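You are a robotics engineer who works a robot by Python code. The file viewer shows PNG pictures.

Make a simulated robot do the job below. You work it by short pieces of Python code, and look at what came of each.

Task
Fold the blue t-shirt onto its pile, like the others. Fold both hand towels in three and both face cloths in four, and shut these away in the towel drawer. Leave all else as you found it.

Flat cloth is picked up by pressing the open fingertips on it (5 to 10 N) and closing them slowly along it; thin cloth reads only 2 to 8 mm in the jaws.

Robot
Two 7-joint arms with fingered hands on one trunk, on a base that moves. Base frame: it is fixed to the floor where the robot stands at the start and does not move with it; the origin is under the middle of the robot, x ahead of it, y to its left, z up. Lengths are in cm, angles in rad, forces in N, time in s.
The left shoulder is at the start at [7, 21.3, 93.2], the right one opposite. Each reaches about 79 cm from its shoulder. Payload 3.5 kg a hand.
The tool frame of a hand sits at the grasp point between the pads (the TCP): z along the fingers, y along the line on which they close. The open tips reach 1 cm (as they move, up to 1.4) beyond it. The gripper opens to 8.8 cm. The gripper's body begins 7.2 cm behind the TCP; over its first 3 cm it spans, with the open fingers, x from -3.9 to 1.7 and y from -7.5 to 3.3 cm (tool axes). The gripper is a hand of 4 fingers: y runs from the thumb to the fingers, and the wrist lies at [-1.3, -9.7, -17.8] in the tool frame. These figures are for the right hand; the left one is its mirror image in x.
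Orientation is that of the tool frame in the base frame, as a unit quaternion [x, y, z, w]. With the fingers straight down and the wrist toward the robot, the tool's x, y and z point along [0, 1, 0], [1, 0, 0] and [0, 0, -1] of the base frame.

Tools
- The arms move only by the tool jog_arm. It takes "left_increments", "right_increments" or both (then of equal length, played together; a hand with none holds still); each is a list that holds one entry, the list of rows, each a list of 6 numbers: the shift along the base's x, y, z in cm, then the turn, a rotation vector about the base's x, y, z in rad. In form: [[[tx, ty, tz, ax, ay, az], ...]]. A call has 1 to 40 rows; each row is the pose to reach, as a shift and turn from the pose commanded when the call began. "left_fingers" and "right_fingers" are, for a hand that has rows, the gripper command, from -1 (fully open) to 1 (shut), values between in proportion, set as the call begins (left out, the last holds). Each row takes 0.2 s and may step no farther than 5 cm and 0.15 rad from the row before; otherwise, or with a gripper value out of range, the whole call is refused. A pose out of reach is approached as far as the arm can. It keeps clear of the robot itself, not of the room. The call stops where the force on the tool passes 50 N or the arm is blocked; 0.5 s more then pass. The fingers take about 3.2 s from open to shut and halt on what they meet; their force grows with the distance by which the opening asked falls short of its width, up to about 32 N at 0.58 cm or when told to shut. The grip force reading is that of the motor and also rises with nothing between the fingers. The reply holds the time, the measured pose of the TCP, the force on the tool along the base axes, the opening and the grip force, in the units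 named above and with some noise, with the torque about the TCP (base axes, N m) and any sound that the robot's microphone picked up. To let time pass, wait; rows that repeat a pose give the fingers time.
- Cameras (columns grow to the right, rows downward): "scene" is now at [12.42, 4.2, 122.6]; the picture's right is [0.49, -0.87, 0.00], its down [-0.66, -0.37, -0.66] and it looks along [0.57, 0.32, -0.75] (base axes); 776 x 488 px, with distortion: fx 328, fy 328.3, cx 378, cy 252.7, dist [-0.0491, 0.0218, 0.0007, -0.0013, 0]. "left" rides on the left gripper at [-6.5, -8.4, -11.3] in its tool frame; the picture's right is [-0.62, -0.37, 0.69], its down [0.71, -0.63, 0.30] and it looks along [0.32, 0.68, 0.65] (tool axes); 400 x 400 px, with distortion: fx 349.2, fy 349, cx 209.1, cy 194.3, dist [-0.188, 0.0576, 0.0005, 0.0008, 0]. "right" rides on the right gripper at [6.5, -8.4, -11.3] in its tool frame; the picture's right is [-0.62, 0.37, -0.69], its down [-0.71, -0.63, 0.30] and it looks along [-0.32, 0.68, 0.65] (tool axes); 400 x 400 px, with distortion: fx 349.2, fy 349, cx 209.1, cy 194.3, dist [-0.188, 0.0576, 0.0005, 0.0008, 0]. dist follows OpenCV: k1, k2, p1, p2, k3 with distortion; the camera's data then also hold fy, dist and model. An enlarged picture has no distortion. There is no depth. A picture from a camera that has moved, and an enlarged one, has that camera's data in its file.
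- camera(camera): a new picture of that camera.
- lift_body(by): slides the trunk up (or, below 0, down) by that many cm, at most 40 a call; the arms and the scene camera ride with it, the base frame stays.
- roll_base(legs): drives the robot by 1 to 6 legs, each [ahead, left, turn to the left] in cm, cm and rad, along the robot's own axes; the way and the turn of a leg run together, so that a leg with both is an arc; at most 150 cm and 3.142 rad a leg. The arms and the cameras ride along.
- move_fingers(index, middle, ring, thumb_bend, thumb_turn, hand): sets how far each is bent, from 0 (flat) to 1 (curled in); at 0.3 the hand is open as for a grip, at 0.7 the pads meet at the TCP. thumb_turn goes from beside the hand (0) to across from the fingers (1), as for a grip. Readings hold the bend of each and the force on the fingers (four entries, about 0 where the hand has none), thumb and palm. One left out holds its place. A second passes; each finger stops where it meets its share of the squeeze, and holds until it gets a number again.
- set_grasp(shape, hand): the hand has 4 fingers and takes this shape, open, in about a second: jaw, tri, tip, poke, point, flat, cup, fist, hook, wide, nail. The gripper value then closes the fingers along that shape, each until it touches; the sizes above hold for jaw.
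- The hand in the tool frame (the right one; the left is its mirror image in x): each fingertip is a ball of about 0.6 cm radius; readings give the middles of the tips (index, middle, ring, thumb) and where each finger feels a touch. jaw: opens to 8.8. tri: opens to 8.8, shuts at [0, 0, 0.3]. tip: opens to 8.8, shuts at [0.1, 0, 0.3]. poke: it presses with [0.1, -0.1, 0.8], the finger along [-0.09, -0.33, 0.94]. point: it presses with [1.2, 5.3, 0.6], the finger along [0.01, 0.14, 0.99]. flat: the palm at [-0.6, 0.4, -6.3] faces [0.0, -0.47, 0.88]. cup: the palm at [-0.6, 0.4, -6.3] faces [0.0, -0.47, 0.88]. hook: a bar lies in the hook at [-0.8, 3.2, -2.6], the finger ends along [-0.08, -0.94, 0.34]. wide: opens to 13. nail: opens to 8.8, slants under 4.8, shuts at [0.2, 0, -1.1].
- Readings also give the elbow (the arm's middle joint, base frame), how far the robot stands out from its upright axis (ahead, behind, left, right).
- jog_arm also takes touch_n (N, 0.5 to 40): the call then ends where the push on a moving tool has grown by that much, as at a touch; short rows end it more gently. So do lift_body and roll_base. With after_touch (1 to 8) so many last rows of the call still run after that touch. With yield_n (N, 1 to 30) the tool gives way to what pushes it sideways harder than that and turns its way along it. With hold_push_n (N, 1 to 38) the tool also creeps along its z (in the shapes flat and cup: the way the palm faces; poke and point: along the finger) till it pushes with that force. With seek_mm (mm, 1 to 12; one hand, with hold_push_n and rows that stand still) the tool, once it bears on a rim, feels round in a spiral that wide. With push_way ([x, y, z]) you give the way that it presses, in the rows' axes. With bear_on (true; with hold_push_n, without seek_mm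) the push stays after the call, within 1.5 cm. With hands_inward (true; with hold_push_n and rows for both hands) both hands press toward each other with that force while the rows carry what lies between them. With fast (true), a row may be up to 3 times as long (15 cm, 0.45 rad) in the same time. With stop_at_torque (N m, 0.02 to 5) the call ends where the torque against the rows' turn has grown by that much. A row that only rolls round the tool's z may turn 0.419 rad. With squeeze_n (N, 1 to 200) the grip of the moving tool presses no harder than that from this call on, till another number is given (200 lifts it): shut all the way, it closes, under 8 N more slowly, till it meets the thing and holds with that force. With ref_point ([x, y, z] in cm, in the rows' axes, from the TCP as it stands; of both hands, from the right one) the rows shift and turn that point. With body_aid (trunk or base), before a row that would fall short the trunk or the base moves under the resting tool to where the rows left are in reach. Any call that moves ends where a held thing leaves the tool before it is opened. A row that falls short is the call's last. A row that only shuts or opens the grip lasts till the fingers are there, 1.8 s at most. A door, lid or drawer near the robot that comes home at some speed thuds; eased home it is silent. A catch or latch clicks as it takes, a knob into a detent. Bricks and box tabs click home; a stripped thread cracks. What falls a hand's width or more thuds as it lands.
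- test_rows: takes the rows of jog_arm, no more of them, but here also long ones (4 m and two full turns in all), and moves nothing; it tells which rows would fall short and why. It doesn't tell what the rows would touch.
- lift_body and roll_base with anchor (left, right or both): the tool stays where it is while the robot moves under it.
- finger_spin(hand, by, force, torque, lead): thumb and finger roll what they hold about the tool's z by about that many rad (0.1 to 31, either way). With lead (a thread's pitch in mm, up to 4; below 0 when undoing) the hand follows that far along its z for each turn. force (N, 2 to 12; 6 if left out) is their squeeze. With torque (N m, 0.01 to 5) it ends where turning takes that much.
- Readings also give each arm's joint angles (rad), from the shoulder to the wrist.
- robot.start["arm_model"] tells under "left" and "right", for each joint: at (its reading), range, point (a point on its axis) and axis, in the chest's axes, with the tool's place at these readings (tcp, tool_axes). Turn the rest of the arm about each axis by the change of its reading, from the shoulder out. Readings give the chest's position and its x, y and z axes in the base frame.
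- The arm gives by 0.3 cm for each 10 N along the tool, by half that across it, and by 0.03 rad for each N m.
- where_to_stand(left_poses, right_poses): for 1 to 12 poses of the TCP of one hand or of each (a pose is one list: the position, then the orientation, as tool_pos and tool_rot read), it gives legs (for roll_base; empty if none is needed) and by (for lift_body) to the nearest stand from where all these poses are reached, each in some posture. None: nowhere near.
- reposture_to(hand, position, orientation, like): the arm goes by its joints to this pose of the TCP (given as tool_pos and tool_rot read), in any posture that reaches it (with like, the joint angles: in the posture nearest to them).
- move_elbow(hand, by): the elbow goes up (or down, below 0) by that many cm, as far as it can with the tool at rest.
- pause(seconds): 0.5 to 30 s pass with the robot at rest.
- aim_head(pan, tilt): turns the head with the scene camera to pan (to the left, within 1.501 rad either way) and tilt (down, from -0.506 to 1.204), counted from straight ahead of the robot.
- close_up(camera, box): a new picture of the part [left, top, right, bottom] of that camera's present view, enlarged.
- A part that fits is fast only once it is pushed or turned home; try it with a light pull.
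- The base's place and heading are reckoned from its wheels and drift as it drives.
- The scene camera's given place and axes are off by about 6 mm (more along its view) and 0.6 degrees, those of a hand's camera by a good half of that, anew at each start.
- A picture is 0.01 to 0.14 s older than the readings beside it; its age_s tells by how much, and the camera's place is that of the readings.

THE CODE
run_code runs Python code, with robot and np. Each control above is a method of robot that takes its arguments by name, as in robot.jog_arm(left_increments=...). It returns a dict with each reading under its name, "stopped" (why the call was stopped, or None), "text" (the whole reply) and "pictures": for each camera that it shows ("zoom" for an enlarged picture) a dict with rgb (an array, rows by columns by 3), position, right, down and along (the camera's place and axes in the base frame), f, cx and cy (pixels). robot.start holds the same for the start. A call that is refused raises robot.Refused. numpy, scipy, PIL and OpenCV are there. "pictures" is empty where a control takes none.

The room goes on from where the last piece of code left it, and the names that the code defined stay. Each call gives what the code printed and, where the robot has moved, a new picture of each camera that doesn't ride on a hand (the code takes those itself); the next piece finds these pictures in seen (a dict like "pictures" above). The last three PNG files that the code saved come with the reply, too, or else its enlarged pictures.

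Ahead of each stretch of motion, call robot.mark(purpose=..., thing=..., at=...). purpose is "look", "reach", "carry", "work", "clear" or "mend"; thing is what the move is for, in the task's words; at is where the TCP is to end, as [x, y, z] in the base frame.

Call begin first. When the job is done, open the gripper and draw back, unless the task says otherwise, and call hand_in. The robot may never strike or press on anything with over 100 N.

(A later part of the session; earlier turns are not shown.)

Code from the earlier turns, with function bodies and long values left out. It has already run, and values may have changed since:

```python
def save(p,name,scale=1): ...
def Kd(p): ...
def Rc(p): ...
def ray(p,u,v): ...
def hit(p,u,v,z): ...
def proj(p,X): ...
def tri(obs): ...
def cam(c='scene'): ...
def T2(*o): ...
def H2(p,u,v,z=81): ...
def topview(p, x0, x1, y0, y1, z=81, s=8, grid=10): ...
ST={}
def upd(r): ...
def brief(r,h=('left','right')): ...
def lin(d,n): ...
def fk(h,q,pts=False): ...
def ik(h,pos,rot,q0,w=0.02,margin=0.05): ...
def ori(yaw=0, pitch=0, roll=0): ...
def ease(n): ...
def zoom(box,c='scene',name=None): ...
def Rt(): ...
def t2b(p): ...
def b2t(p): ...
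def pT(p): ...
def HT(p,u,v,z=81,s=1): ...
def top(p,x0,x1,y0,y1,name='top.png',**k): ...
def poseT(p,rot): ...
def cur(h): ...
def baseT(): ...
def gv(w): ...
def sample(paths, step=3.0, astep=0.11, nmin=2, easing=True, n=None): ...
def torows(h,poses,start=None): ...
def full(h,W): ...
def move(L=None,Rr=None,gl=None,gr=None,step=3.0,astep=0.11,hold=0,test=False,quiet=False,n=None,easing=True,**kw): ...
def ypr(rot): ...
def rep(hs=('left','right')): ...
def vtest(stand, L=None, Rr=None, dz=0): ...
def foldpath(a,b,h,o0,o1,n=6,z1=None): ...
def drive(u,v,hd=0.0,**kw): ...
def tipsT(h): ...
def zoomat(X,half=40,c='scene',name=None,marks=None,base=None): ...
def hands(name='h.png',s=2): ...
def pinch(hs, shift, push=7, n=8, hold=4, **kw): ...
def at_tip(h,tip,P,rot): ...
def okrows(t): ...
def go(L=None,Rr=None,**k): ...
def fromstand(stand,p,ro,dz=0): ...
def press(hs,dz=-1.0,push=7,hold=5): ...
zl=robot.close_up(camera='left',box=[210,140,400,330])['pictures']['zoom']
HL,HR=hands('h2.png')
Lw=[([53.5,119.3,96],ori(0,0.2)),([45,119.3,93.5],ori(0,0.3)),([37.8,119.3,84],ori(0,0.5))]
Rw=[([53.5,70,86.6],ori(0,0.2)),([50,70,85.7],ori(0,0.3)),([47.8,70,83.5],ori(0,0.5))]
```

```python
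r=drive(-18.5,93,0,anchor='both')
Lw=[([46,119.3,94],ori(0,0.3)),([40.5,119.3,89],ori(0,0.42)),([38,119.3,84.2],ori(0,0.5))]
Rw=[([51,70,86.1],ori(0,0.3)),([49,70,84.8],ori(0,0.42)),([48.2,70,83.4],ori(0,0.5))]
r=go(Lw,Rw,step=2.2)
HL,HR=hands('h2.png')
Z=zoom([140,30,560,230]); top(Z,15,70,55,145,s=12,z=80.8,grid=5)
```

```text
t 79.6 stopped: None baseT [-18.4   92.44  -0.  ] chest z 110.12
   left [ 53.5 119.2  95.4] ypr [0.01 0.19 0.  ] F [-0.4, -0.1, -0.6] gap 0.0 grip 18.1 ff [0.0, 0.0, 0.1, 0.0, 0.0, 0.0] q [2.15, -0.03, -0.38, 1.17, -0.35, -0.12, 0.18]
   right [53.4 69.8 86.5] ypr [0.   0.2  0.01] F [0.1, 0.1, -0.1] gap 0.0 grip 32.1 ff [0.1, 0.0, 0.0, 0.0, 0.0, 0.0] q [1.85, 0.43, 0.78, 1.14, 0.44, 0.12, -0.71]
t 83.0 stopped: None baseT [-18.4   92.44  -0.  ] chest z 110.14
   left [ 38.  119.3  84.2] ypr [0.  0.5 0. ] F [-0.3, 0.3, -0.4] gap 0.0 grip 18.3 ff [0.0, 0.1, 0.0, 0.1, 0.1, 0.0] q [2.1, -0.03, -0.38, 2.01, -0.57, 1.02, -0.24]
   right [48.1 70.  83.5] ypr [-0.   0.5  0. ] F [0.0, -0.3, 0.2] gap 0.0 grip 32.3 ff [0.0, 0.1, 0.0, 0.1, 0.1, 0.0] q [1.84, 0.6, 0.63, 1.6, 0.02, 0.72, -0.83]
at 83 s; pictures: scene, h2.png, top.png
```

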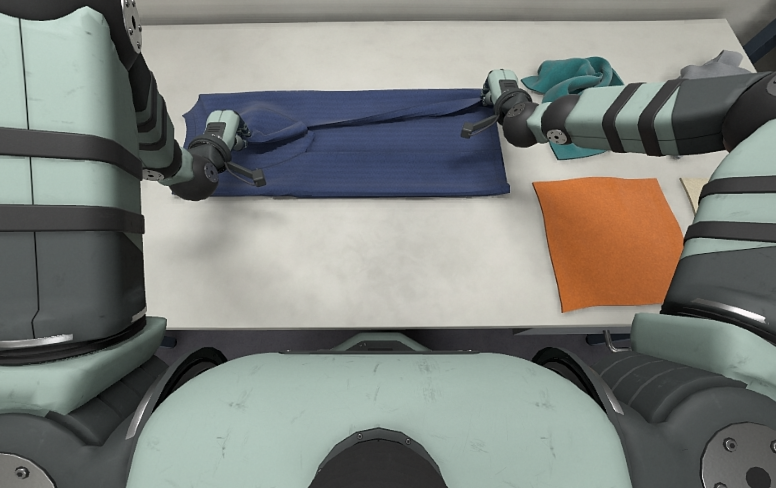

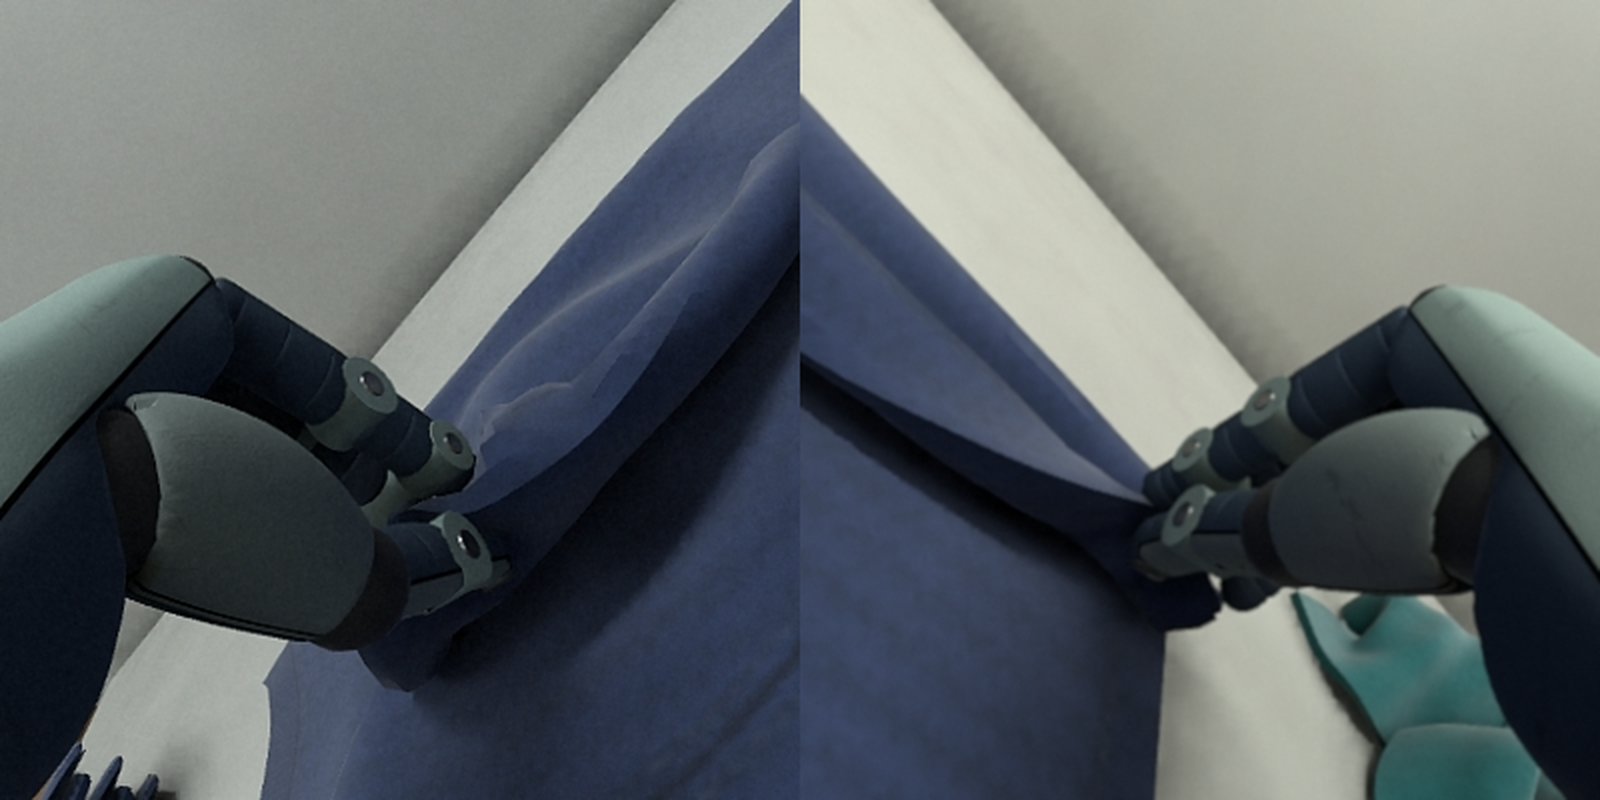

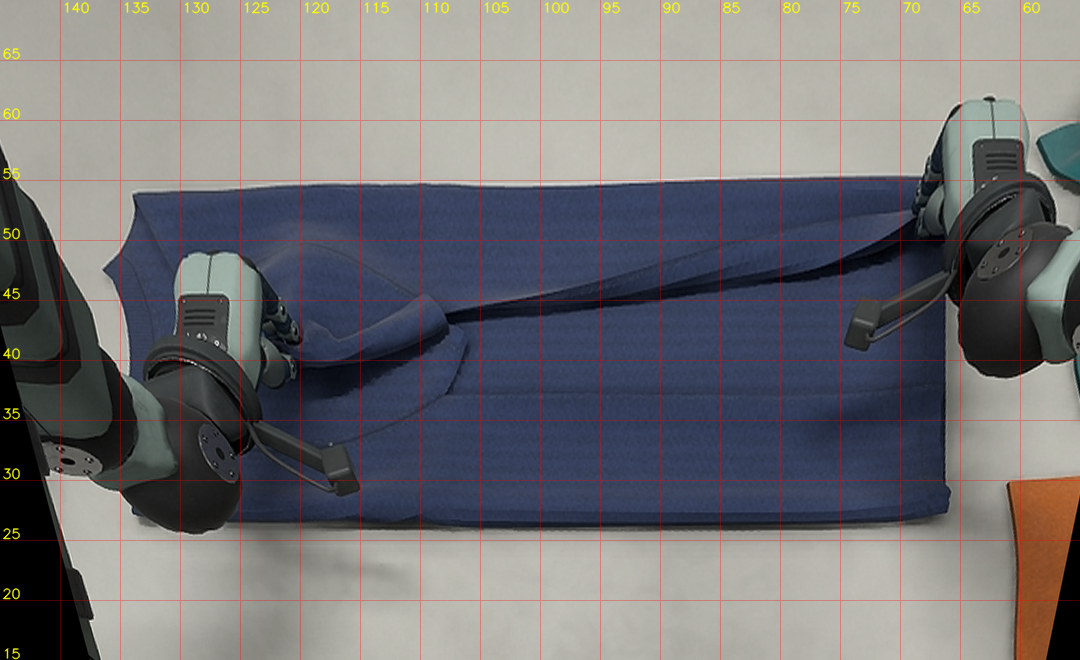

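```python
r=go([([37.3,119.3,84.0],ori(0,0.45))],[([46.9,70,83.1],ori(0,0.45))],n=3)
robot.mark(purpose='clear',thing='blue t-shirt',at=list(t2b([35.5,119.3,84])))
r=go([([35.6,119.3,84.0],ori(0,0.1))],[([45.3,70,82.9],ori(0,0.1))],gl=gv(4.4),gr=gv(4.4),n=8,easing=False,hold=1)
HL,HR=hands('h2.png')
Z=zoom([170,80,340,190],name='z1.png')
Z=zoom([380,60,530,160],name='z2.png')
```

```text
t 84.4 stopped: None baseT [-18.4   92.44  -0.  ] chest z 110.14
   left [ 37.3 119.3  84. ] ypr [-0.01  0.45  0.  ] F [-0.3, -0.1, -0.5] gap 0.0 grip 17.9 ff [0.0, 0.0, 0.1, 0.0, 0.0, 0.0] q [2.12, -0.04, -0.39, 2.02, -0.57, 0.96, -0.25]
   right [47.  69.9 83.1] ypr [-0.    0.45  0.  ] F [0.2, 0.2, 0.1] gap 0.0 grip 32.2 ff [0.0, 0.0, 0.0, 0.0, 0.1, 0.1] q [1.86, 0.62, 0.64, 1.64, 0.09, 0.69, -0.8]
t 86.8 stopped: None baseT [-18.4   92.44  -0.  ] chest z 110.05
   left [ 35.5 119.3  84. ] ypr [ 0.01  0.1  -0.  ] F [-0.4, 0.0, -0.2] gap 4.38 grip 0.1 ff [0.0, 0.0, 0.0, 0.1, 0.0, 0.0] q [2.25, -0.1, -0.39, 1.97, -0.42, 0.44, -0.05]
   right [45.2 70.  82.9] ypr [0.  0.1 0. ] F [0.2, 0.1, 0.0] gap 4.5 grip 0.1 ff [0.0, 0.1, 0.1, 0.1, 0.1, 0.0] q [1.92, 0.56, 0.75, 1.51, 0.52, 0.28, -0.63]
at 87 s; pictures: scene, h2.png, z1.png, z2.png
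```

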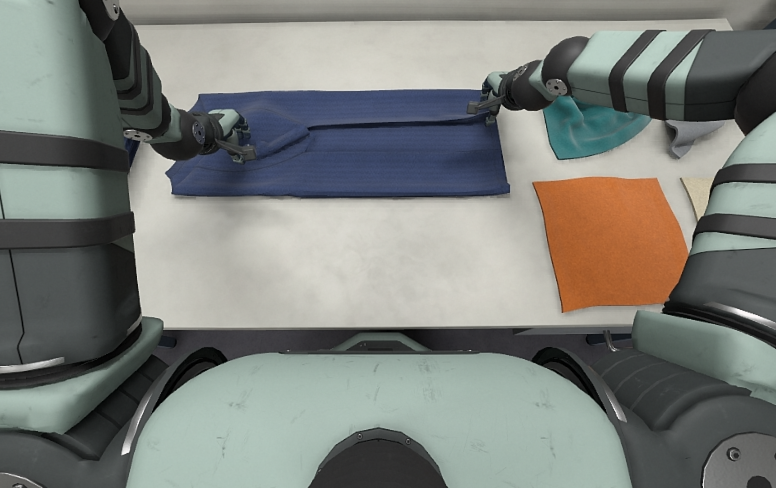

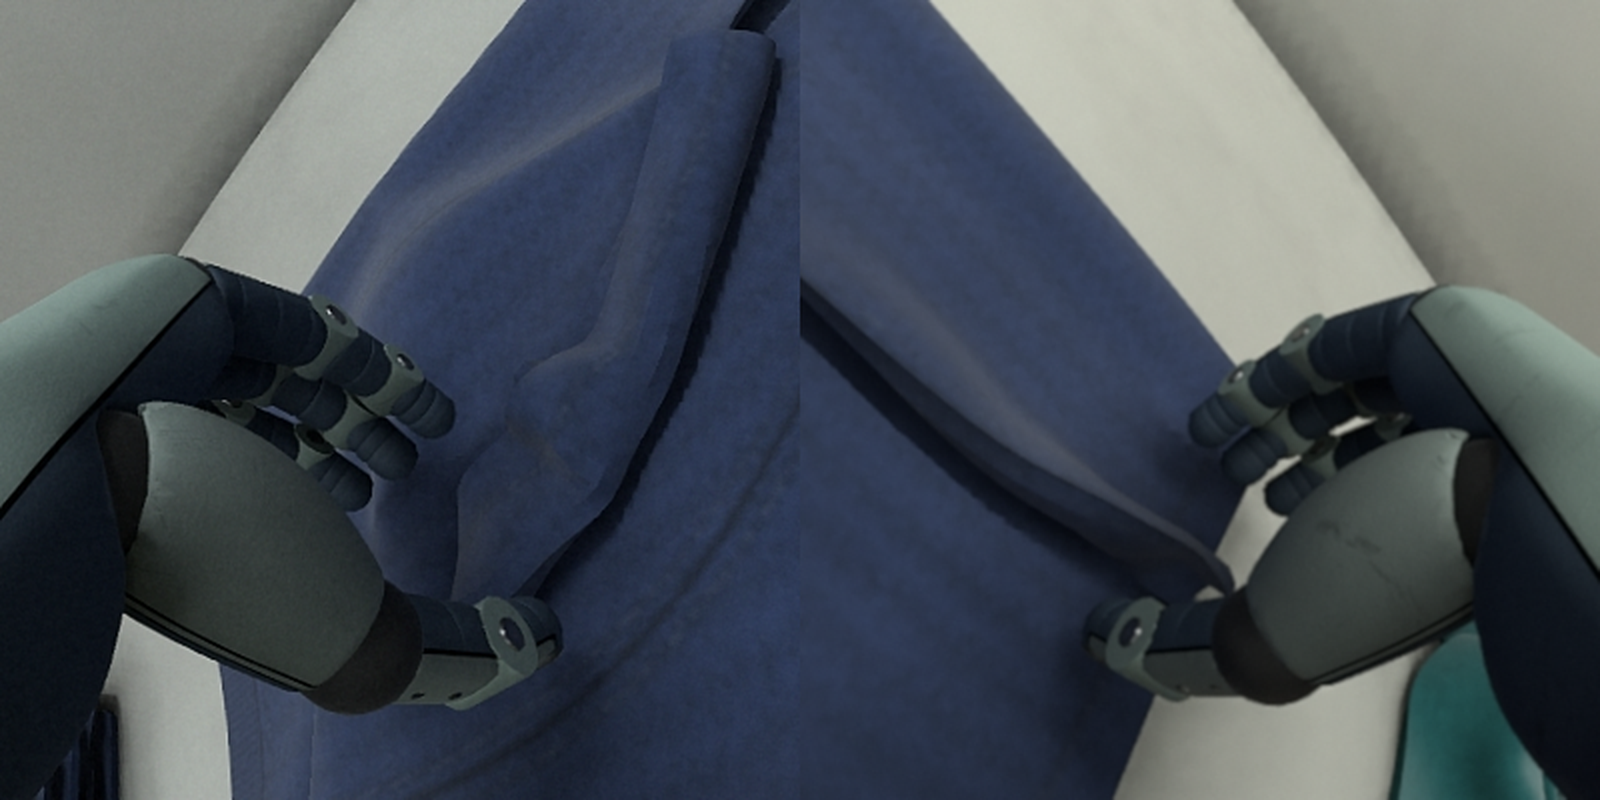

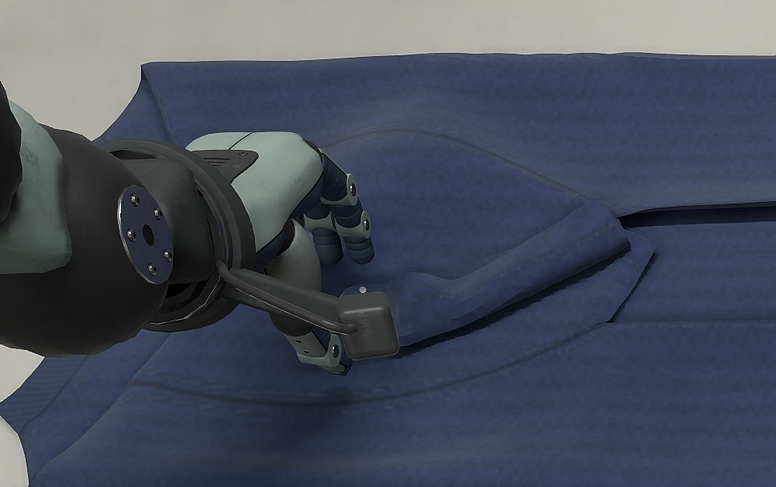

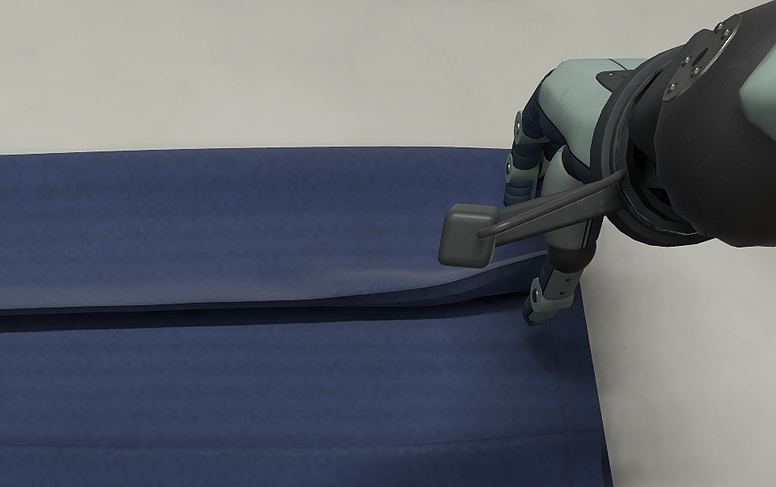

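```python
robot.mark(purpose='work',thing='blue t-shirt',at=list(t2b([26,112,88])))
oL=ori(0.3,-0.22); oR=ori(0,-0.2)
Lw=[at_tip('left',0,[39.3,118.0,82.3],ori(0.15,-0.1)),at_tip('left',0,[36.5,116.6,82.1],oL),at_tip('left',0,[33.5,115.0,82.4],oL),at_tip('left',0,[29.5,112.8,82.4],oL),at_tip('left',0,[26,112,89],ori(0.2,-0.1))]
Rw=[at_tip('right',0,[47.6,70.6,82.1],ori(0,-0.1)),at_tip('right',0,[45.5,70.6,81.9],oR),at_tip('right',0,[43.3,70.6,81.8],oR),at_tip('right',0,[41,70.6,81.8],oR),at_tip('right',0,[39,69,88],ori(0,-0.1))]
r=go(Lw,Rw,step=1.6)
HL,HR=hands('h2.png')
Z=zoom([140,60,560,260]); top(Z,15,70,55,145,s=14,z=81,grid=5)
```

```text
t 91.3 stopped: None baseT [-18.4   92.44  -0.  ] chest z 110.13
   left [ 23.1 111.8  89.6] ypr [ 0.2 -0.1 -0. ] F [-0.2, 0.0, -0.2] gap 4.38 grip 0.0 ff [0.0, 0.1, 0.0, 0.1, 0.1, 0.0] q [2.71, -0.15, 0.04, 2.41, 0.05, 0.23, 0.33]
   right [36.1 68.5 88.6] ypr [ 0.  -0.1 -0. ] F [0.0, 0.0, 0.1] gap 4.5 grip 0.1 ff [0.1, 0.0, 0.0, 0.0, 0.0, 0.0] q [2.18, 0.7, 0.78, 1.81, 0.83, 0.11, -0.54]
at 91 s; pictures: scene, h2.png, top.png
```

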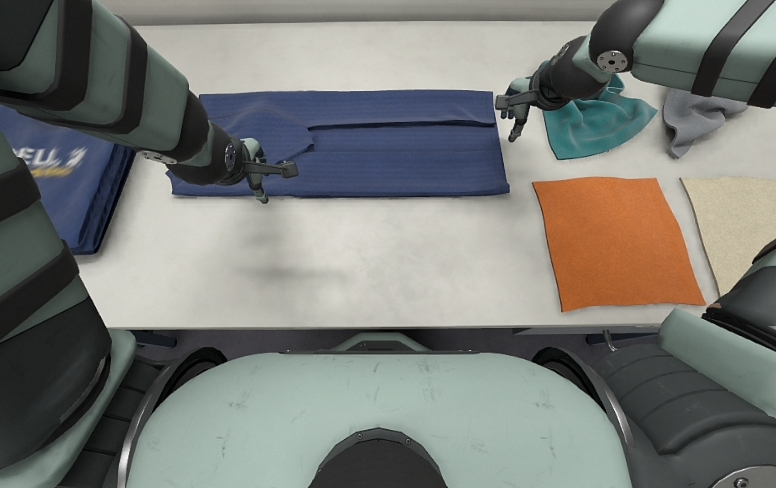

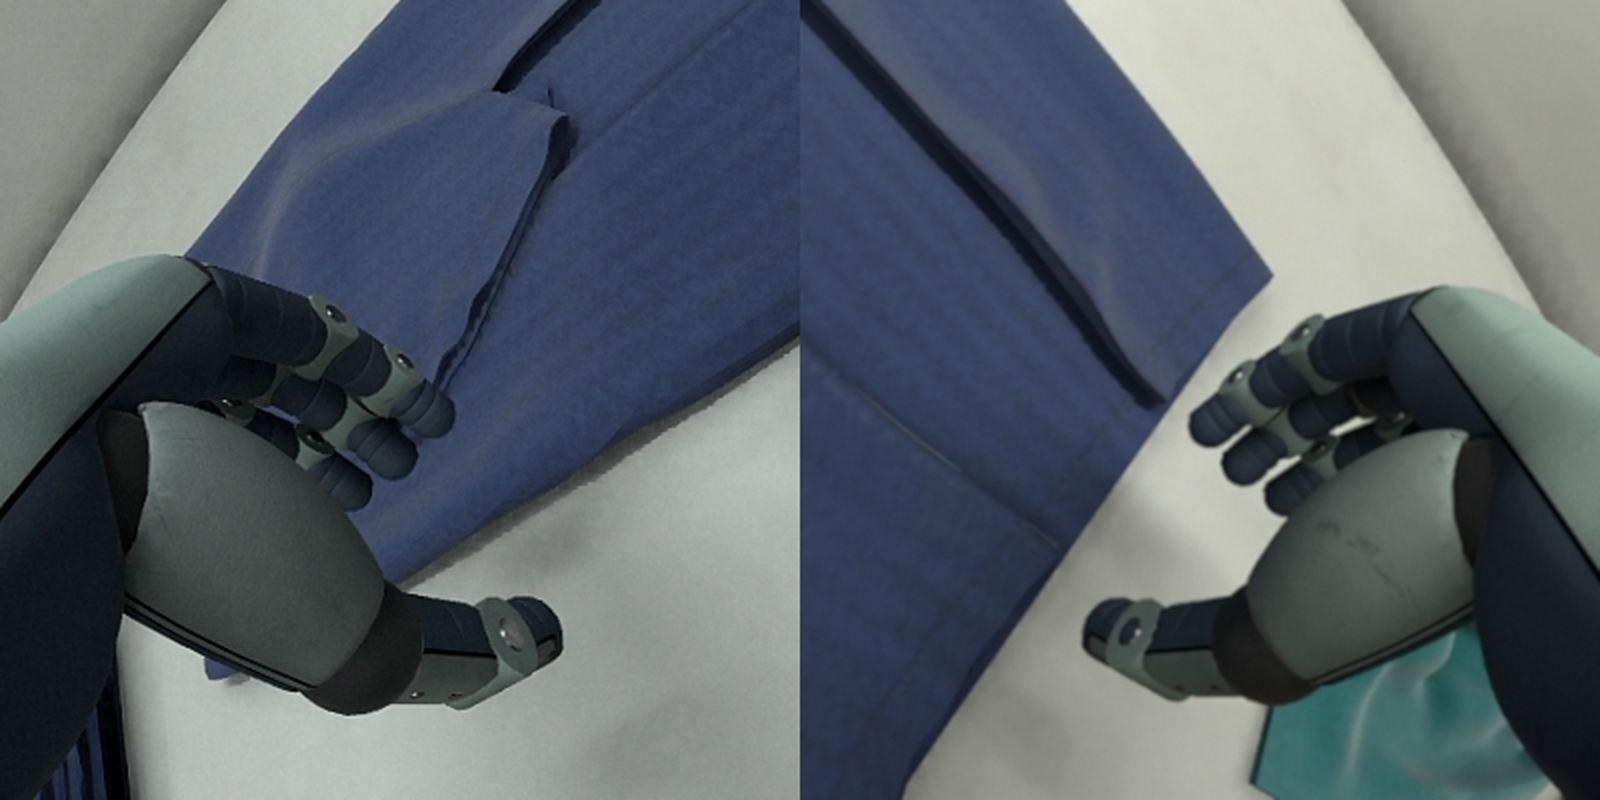

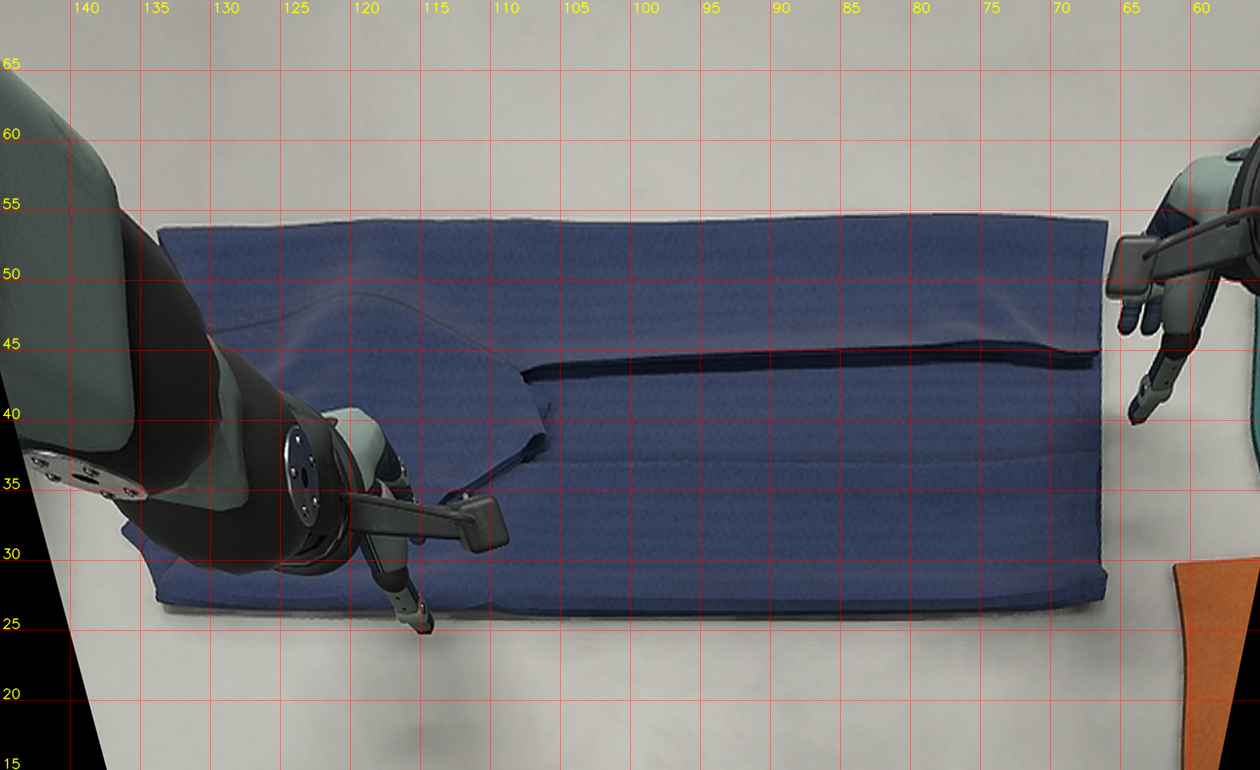

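```python
Y=-np.pi/2
def hemposes(v,z,p,uL=50,uR=30.3): return ([uL,v,z],ori(Y,p)),([uR,v,z],ori(Y+0.2,p))
first=[hemposes(72,90,0),hemposes(70,81,0),hemposes(80,92,0.1),hemposes(100,107,0.3)]
second=[hemposes(100,107,0.3),hemposes(115,98,0.4),hemposes(127,85,0.45),hemposes(134,84,-0.2),hemposes(115,92,-0.3),hemposes(101,82,-0.5)]
def pre(seq):
    return [a for a,b in seq],[b for a,b in seq]
for dz in(5,10):
  for st in((-10,95,-0.7),(-12,90,-0.5),(-14,100,-0.6),(-8,105,-0.8),(-12,105,-0.6)):
    L_,R_=pre(first); print(dz,st,[s[:130] for s in vtest(st,L_,R_,dz)])
```

```text
5 (-10, 95, -0.7) ["right hand would fall short: row 1, 2, 3, 4 (row 1: the arm would meet the robot's body; short by 4.2 cm and 0.087 rad; no clear p"]
5 (-12, 90, -0.5) ["right hand would fall short: row 1, 2, 3, 4 (row 1: the arm would meet the robot's body; short by 3.2 cm and 0.087 rad; no clear p"]
5 (-14, 100, -0.6) ['left hand would fall short: row 2 (row 2: the arm is stretched; short by 4.1 cm and 0.0 rad; another posture of the arm reaches th', 'right hand would fall short: row 3, 4 (row 3: joint 2, 5 at its end (1 is at the shoulder); short by 11.2 cm and 0.087 rad; no cle']
5 (-8, 105, -0.8) ['right hand would fall short: row 3, 4 (row 3: joint 2, 5 at its end (1 is at the shoulder); short by 9.8 cm and 0.07 rad; no clear']
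5 (-12, 105, -0.6) ['left hand would fall short: row 2 (row 2: the arm is stretched; short by 8.7 cm and 0.0 rad; another posture of the arm reaches th', "right hand would fall short: row 3, 4 (row 3: the arm would meet the robot's body; short by 4.8 cm and 0.035 rad; no clear posture"]
10 (-10, 95, -0.7) ["right hand would fall short: row 1, 2, 3, 4 (row 1: the arm would meet the robot's body; short by 4.0 cm and 0.087 rad; no clear p"]
10 (-12, 90, -0.5) ["right hand would fall short: row 1, 2, 3, 4 (row 1: the arm would meet the robot's body; short by 3.4 cm and 0.105 rad; no clear p"]
10 (-14, 100, -0.6) ['left hand would fall short: row 2 (row 2: the arm is stretched; short by 7.0 cm and 0.0 rad; another posture of the arm reaches th', 'right hand would fall short: row 3, 4 (row 3: joint 2, 5 at its end (1 is at the shoulder); short by 11.3 cm and 0.087 rad; no cle']
10 (-8, 105, -0.8) ['right hand would fall short: row 3, 4 (row 3: joint 2, 5 at its end (1 is at the shoulder); short by 9.7 cm and 0.07 rad; no clear']
10 (-12, 105, -0.6) ['left hand would fall short: row 1, 2, 3 (row 1: the arm is stretched; short by 0.8 cm and 0.035 rad; another posture of the arm re', 'right hand would fall short: row 3, 4 (row 3: joint 2, 5 at its end (1 is at the shoulder); short by 3.8 cm and 0.035 rad; no clea']
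at 91 s; pictures: scene
```

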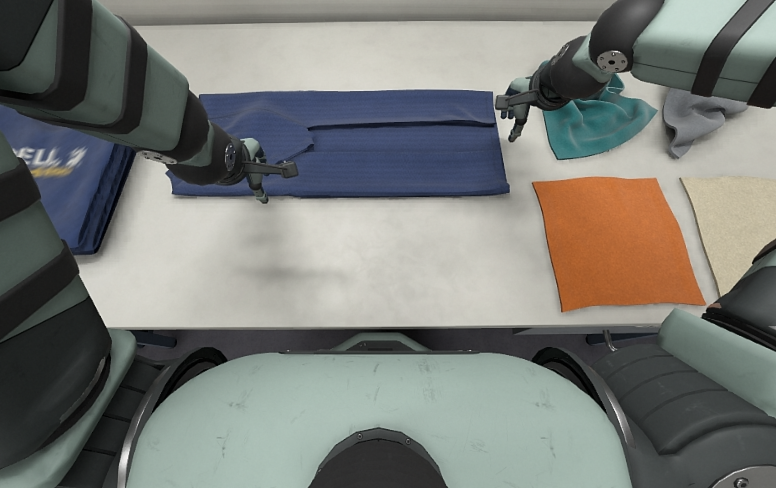

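```python
def hem2(v,z,p=0,uL=50,uR=30.3,yl=-1.45,yr=1.3): return ([uL,v,z],ori(yl,p)),([uR,v,z],ori(yr,-0.3*p))
seq=[hem2(72,90),hem2(70,81),hem2(76,93,0.1),hem2(84,103,0.2),hem2(92,95,0.3),hem2(95,84,0.4),hem2(102,84,-0.2)]
for dz in(0,6):
  for st in((-6,82,-0.15),(-8,84,-0.3),(-10,82,-0.3),(-6,88,-0.3),(-12,84,-0.45)):
    L_,R_=pre(seq); print(dz,st,[s[:130] for s in vtest(st,L_,R_,dz)])
```

```text
0 (-6, 82, -0.15) ['every row is in reach']
0 (-8, 84, -0.3) ['every row is in reach']
0 (-10, 82, -0.3) ['right hand would fall short: row 7 (row 7: joint 2 at its end (1 is at the shoulder); short by 0.3 cm and 0.0 rad; no clear postur']
0 (-6, 88, -0.3) ['every row is in reach']
0 (-12, 84, -0.45) ['right hand would fall short: row 6, 7 (row 6: joint 2 at its end (1 is at the shoulder); short by 6.7 cm and 0.017 rad; no clear p']
6 (-6, 82, -0.15) ['every row is in reach']
6 (-8, 84, -0.3) ['every row is in reach']
6 (-10, 82, -0.3) ["right hand would fall short: row 7 (row 7: the arm would meet the robot's body; short by 1.2 cm and 0.035 rad; no clear posture re"]
6 (-6, 88, -0.3) ['every row is in reach']
6 (-12, 84, -0.45) ['right hand would fall short: row 6, 7 (row 6: joint 2 at its end (1 is at the shoulder); short by 7.3 cm and 0.035 rad; no clear p']
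at 91 s; pictures: scene
```

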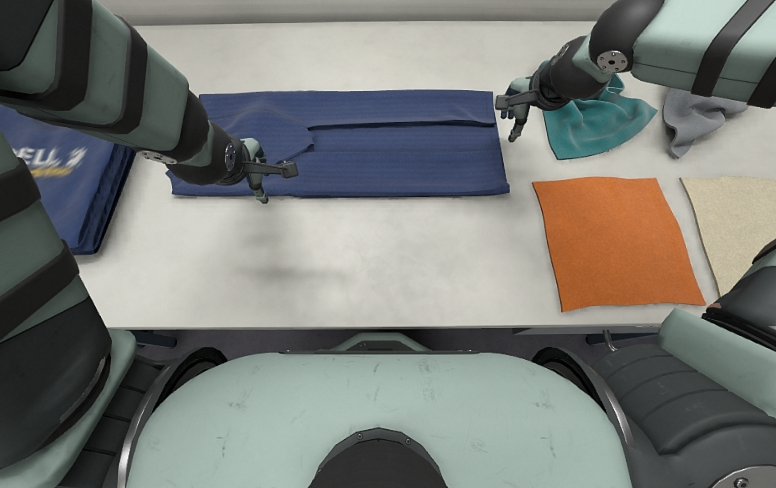

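```python
robot.mark(purpose='reach',thing='blue t-shirt',at=list(t2b([50,70.3,82])))
r=drive(-6,86,-0.22,anchor='right')
Lw=[([44,86,91],ori(-0.8)),([50,70.6,86],ori(-1.5))]
Rw=[([32,68.5,88.5],ori(0.7)),([29.3,70.0,86],ori(1.4))]
r=go(Lw,Rw,gl=gv(4.8),gr=gv(4.8),step=3.5,astep=0.12)
HL,HR=hands('h2.png')
```

```text
t 94.7 stopped: None baseT [-5.85 86.01 -0.22] chest z 110.13
   left [38.8 96.2 89.6] ypr [-0.02 -0.1  -0.  ] F [0.0, 0.0, 0.0] gap 4.38 grip 0.0 ff [0.1, 0.1, 0.0, 0.0, 0.0, 0.0] q [2.71, -0.15, 0.04, 2.41, 0.05, 0.23, 0.33]
   right [36.2 68.8 88.7] ypr [ 0.  -0.1 -0. ] F [-0.1, -0.1, -0.1] gap 4.5 grip 0.1 ff [0.1, 0.0, 0.0, 0.0, 0.1, 0.0] q [2.2, 0.39, 0.96, 2.15, 0.92, 0.24, -0.11]
t 98.9 stopped: None baseT [-5.86 86.01 -0.22] chest z 110.08
   left [50.2 70.6 85.9] ypr [-1.5 -0.  -0. ] F [-0.1, 0.0, 0.2] gap 4.74 grip 0.1 ff [0.0, 0.1, 0.1, 0.1, 0.0, 0.0] q [2.01, -0.13, 0.21, 1.16, -0.49, -0.48, -0.78]
   right [29.4 69.9 85.9] ypr [ 1.4  0.  -0. ] F [0.2, -0.2, 0.1] gap 4.74 grip 0.0 ff [0.0, 0.0, 0.0, 0.0, 0.0, 0.0] q [2.08, 0.73, 0.84, 2.14, 0.43, -0.29, -1.75]
at 99 s; pictures: scene, h2.png
```

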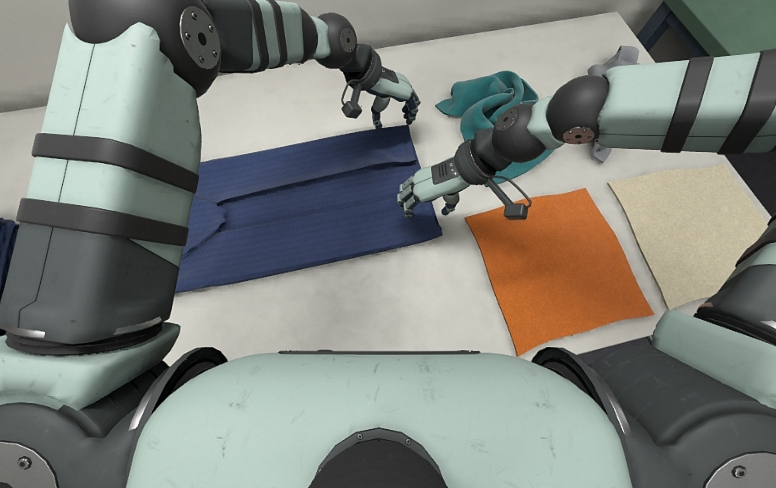

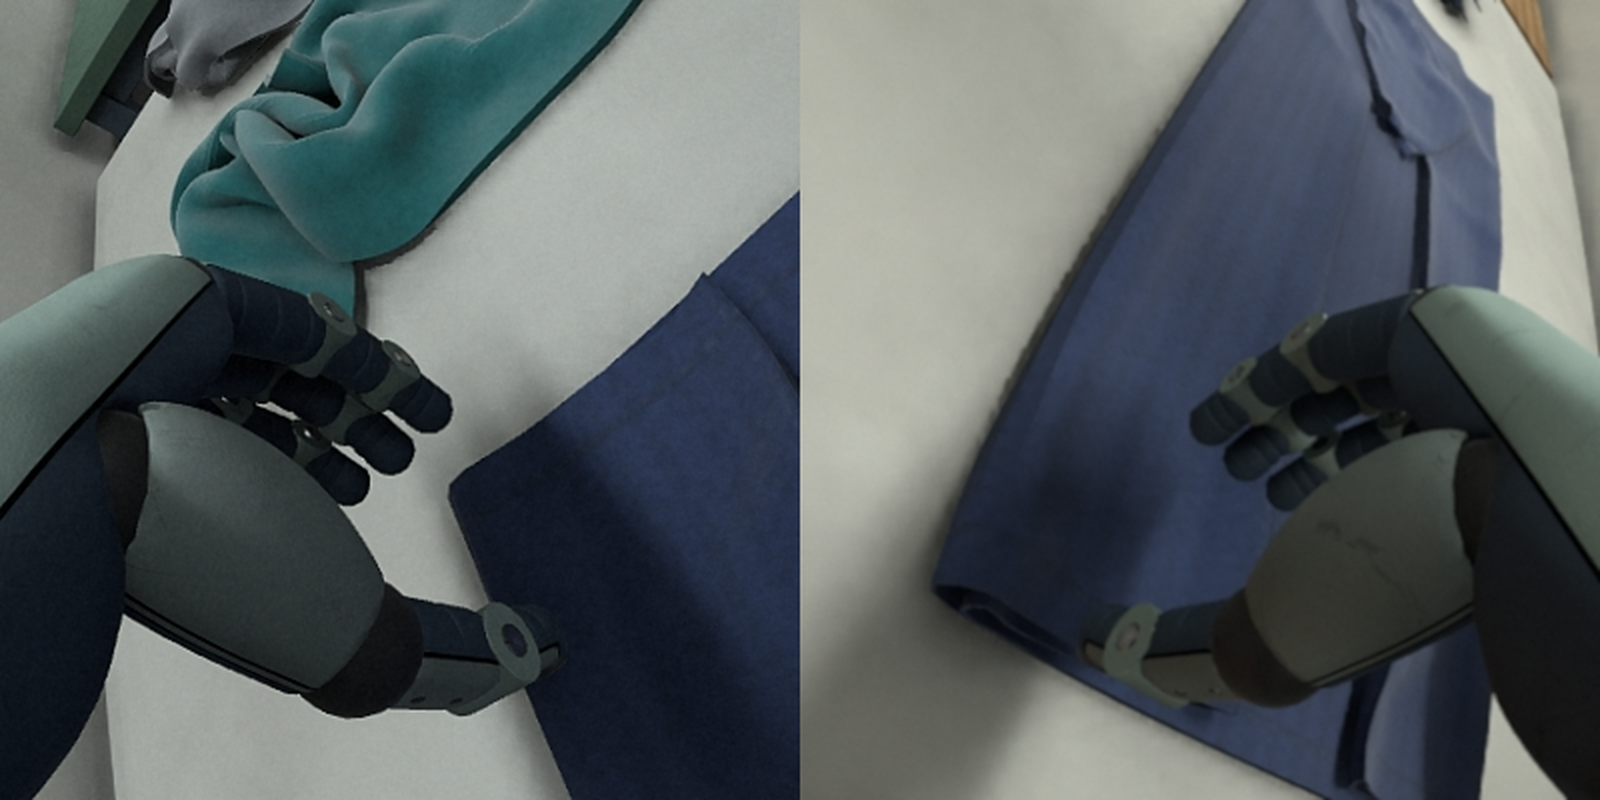

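```python
print('L',HT(HL,450,485,81.3,2),HT(HL,704,273,80.8,2),HT(HL,798,193,80.3,2),HT(HL,572,798,81.3,2))
print('R',HT(HR,933-800,585,81.3,2),HT(HR,1100-800,690,80.2,2),HT(HR,1330-800,795,80.2,2),HT(HR,1080-800,260,81,2))
print(tipsT('left'),tipsT('right'))
S=cam(); top(S,15,70,55,110,s=14,z=81,grid=5)
```

```text
L [52.5 66.5 81.3] [42.7 66.8 80.8] [39.4 66.7 80.3] [53.1 76.1 81.3]
R [26.4 67.1 81.3] [32.4 67.1 80.2] [43.2 67.3 80.2] [25.7 78.1 81. ]
[[49.89 67.55 85.64]
 [51.15 67.61 85.62]
 [52.61 67.8  86.  ]
 [49.96 73.56 85.61]] [[29.39 72.8  85.61]
 [30.85 72.66 85.59]
 [32.19 72.6  85.91]
 [28.86 66.87 85.66]]
at 99 s; pictures: top.png
```

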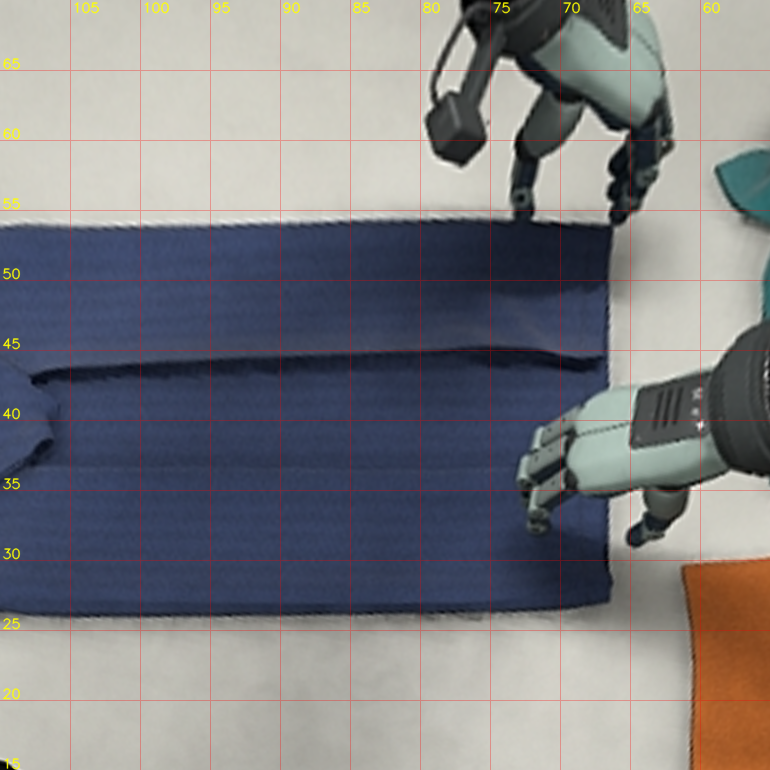

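```python
r=go([([49.3,70.5,82.3],ori(-1.52))],[([30.0,70.9,82.2],ori(1.45))],step=1.8)
r=press(('left','right'),-0.7,push=8)
HL,HR=hands('h1.png')
robot.mark(purpose='work',thing='blue t-shirt',at=list(t2b([49.3,128,84])))
r=pinch(('left','right'),dict(left=(0,2.2),right=(0,2.2)),n=9,hold=3,push=8,squeeze_n=20)
print(ST['left_fingertips'],ST['right_fingertips'])
HL,HR=hands('h2.png')
```

```text
t 100.1 stopped: None baseT [-5.86 86.01 -0.22] chest z 110.15
   left [49.3 70.5 82.3] ypr [-1.52 -0.    0.  ] F [-0.1, 0.0, 0.0] gap 4.74 grip 0.1 ff [0.1, 0.1, 0.0, 0.0, 0.1, 0.0] q [1.94, -0.15, 0.18, 1.16, -0.5, -0.42, -0.83]
   right [29.9 70.9 82.2] ypr [1.45 0.   0.  ] F [0.1, 0.1, 0.3] gap 4.74 grip 0.1 ff [0.1, 0.0, 0.0, 0.1, 0.1, 0.0] q [1.96, 0.66, 0.84, 2.06, 0.39, -0.26, -1.84]
t 101.8 stopped: None baseT [-5.86 86.01 -0.22] chest z 110.19
   left [49.3 70.4 81.4] ypr [-1.52  0.01  0.  ] F [-0.2, 0.8, 8.9] gap 4.77 grip 0.1 ff [0.0, 0.0, 0.1, 0.0, 0.1, 0.0] q [1.9, -0.14, 0.18, 1.13, -0.5, -0.41, -0.84]
   right [30.  71.  81.3] ypr [ 1.45  0.01 -0.  ] F [-0.2, -1.4, 8.9] gap 4.77 grip 0.1 ff [0.0, 0.0, 0.0, 0.0, 0.0, 0.0] q [1.93, 0.65, 0.83, 2.04, 0.37, -0.25, -1.85]
  >> left_mean force: [-0.39, 0.98, 9.46]
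  >> right_mean force: [-0.16, -1.21, 10.18]
t 104.8 stopped: None baseT [-5.86 86.02 -0.22] chest z 110.19
   left [49.3 72.7 81.5] ypr [-1.52  0.    0.  ] F [-0.7, 1.4, 7.5] gap 0.26 grip 20.3 ff [0.0, 0.1, 0.0, 0.0, 0.0, 0.0] q [1.94, -0.11, 0.16, 1.2, -0.52, -0.39, -0.87]
   right [30.  73.2 81.4] ypr [ 1.45  0.   -0.  ] F [0.1, -0.7, 7.3] gap 0.02 grip 20.0 ff [0.0, 0.0, 0.1, 0.1, 0.0, 0.0] q [1.92, 0.59, 0.86, 2.05, 0.36, -0.21, -1.8]
  >> left_mean force: [-0.46, -0.75, 7.97]
  >> right_mean force: [0.41, 0.45, 7.74]
[[-0.34, 0.92, 0.25], [0.9, 0.49, 0.39], [2.28, 0.27, 0.08], [-0.04, -0.85, 0.33]] [[0.5, -0.13, 0.25], [-0.89, 0.1, 0.28], [-2.43, 0.12, 0.09], [-0.15, -1.58, 0.26]]
at 105 s; pictures: scene, h1.png, h2.png
```

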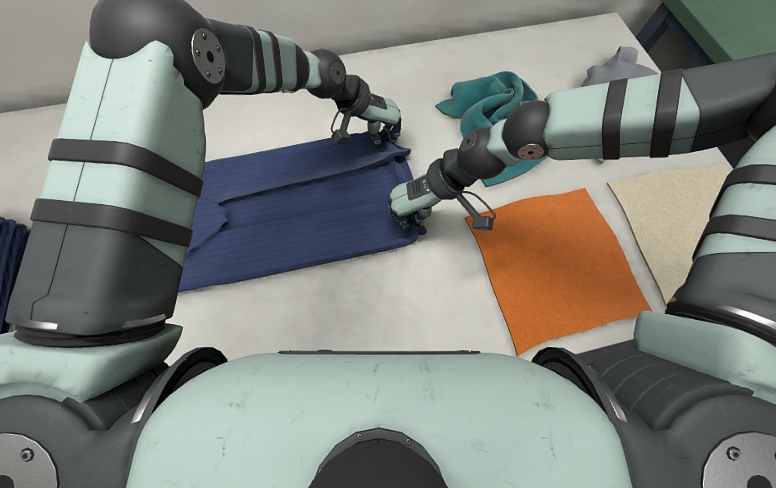

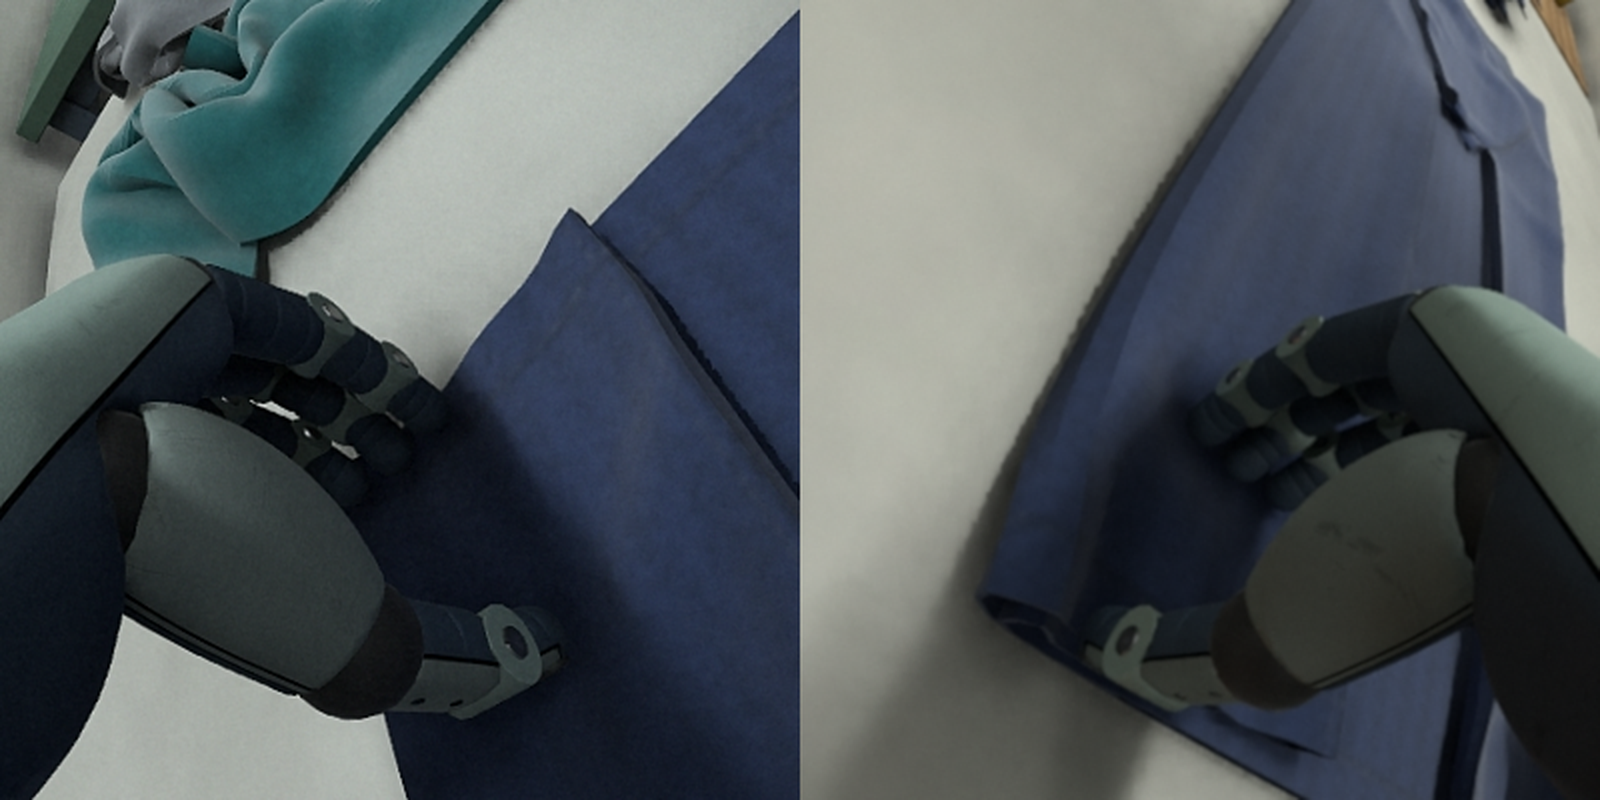

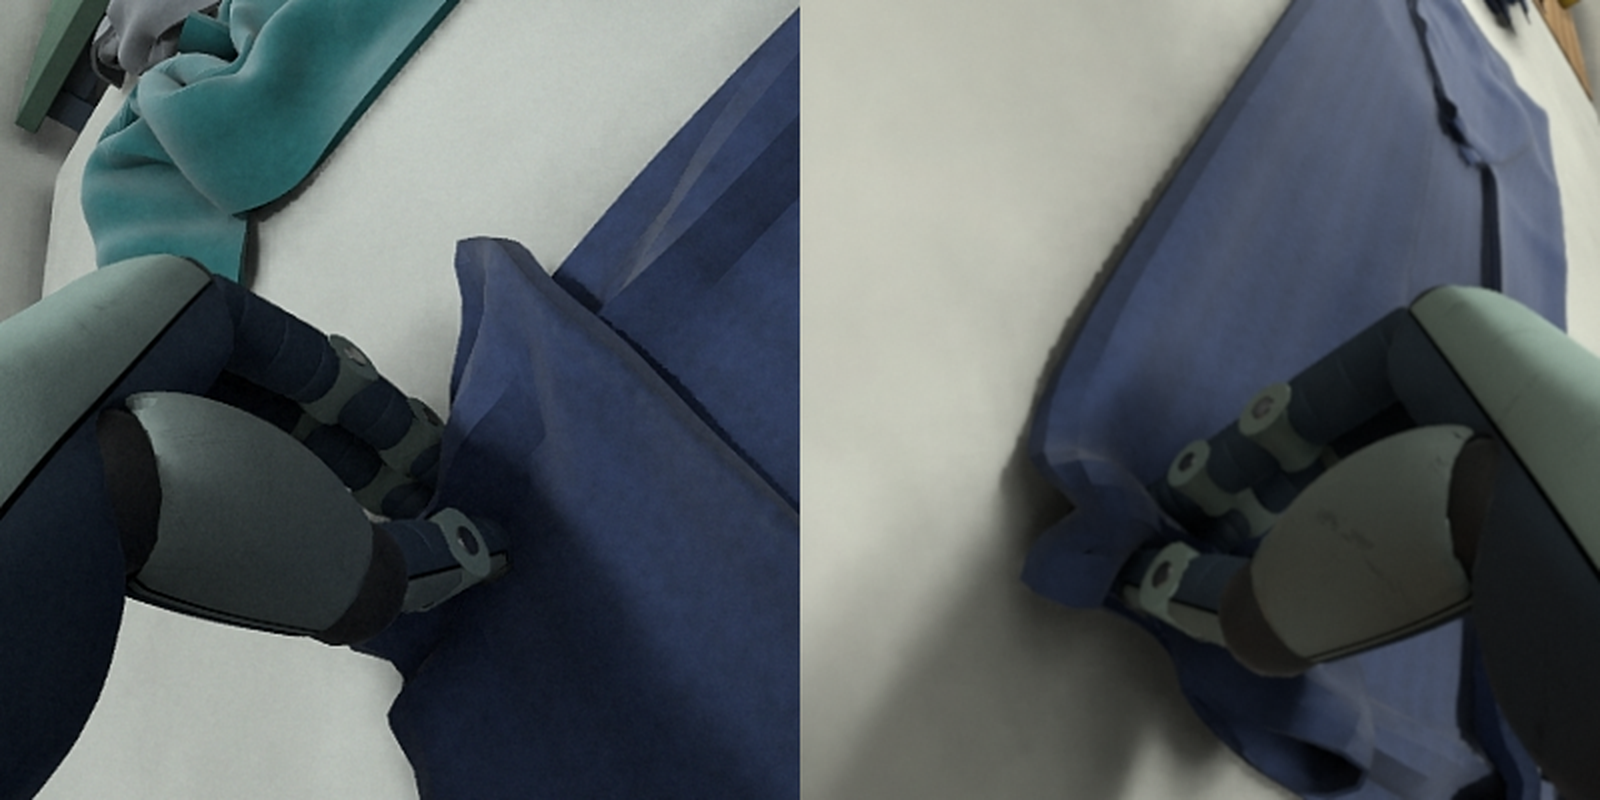

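```python
Lw=[([49.4,74,87],ori(-1.52,0.05)),([49.4,78,95],ori(-1.52,0.12)),([49.4,86,103],ori(-1.52,0.2))]
Rw=[([29.9,74.3,87],ori(1.45)),([29.9,78.2,95],ori(1.45,-0.03)),([29.9,86.2,103],ori(1.45,-0.06))]
r=go(Lw,Rw,step=2.6)
HL,HR=hands('h2.png')
Z=zoom([180,40,500,300],name='z.png')
```

```text
t 108.8 stopped: None baseT [-5.86 86.01 -0.22] chest z 110.2
   left [ 49.3  86.  102.6] ypr [-1.52  0.2  -0.01] F [-0.4, 0.0, -0.4] gap 0.18 grip 19.7 ff [0.1, 0.0, 0.0, 0.1, 0.1, 0.1] q [2.47, 0.28, 0.04, 1.52, -0.78, -0.66, -0.88]
   right [ 29.7  86.2 102.7] ypr [ 1.45 -0.06  0.01] F [0.2, 0.2, -0.1] gap 0.0 grip 19.6 ff [0.0, 0.1, 0.1, 0.0, 0.1, 0.0] q [2.34, 0.28, 1.25, 1.93, 0.52, -0.55, -1.18]
at 109 s; pictures: scene, h2.png, z.png
```

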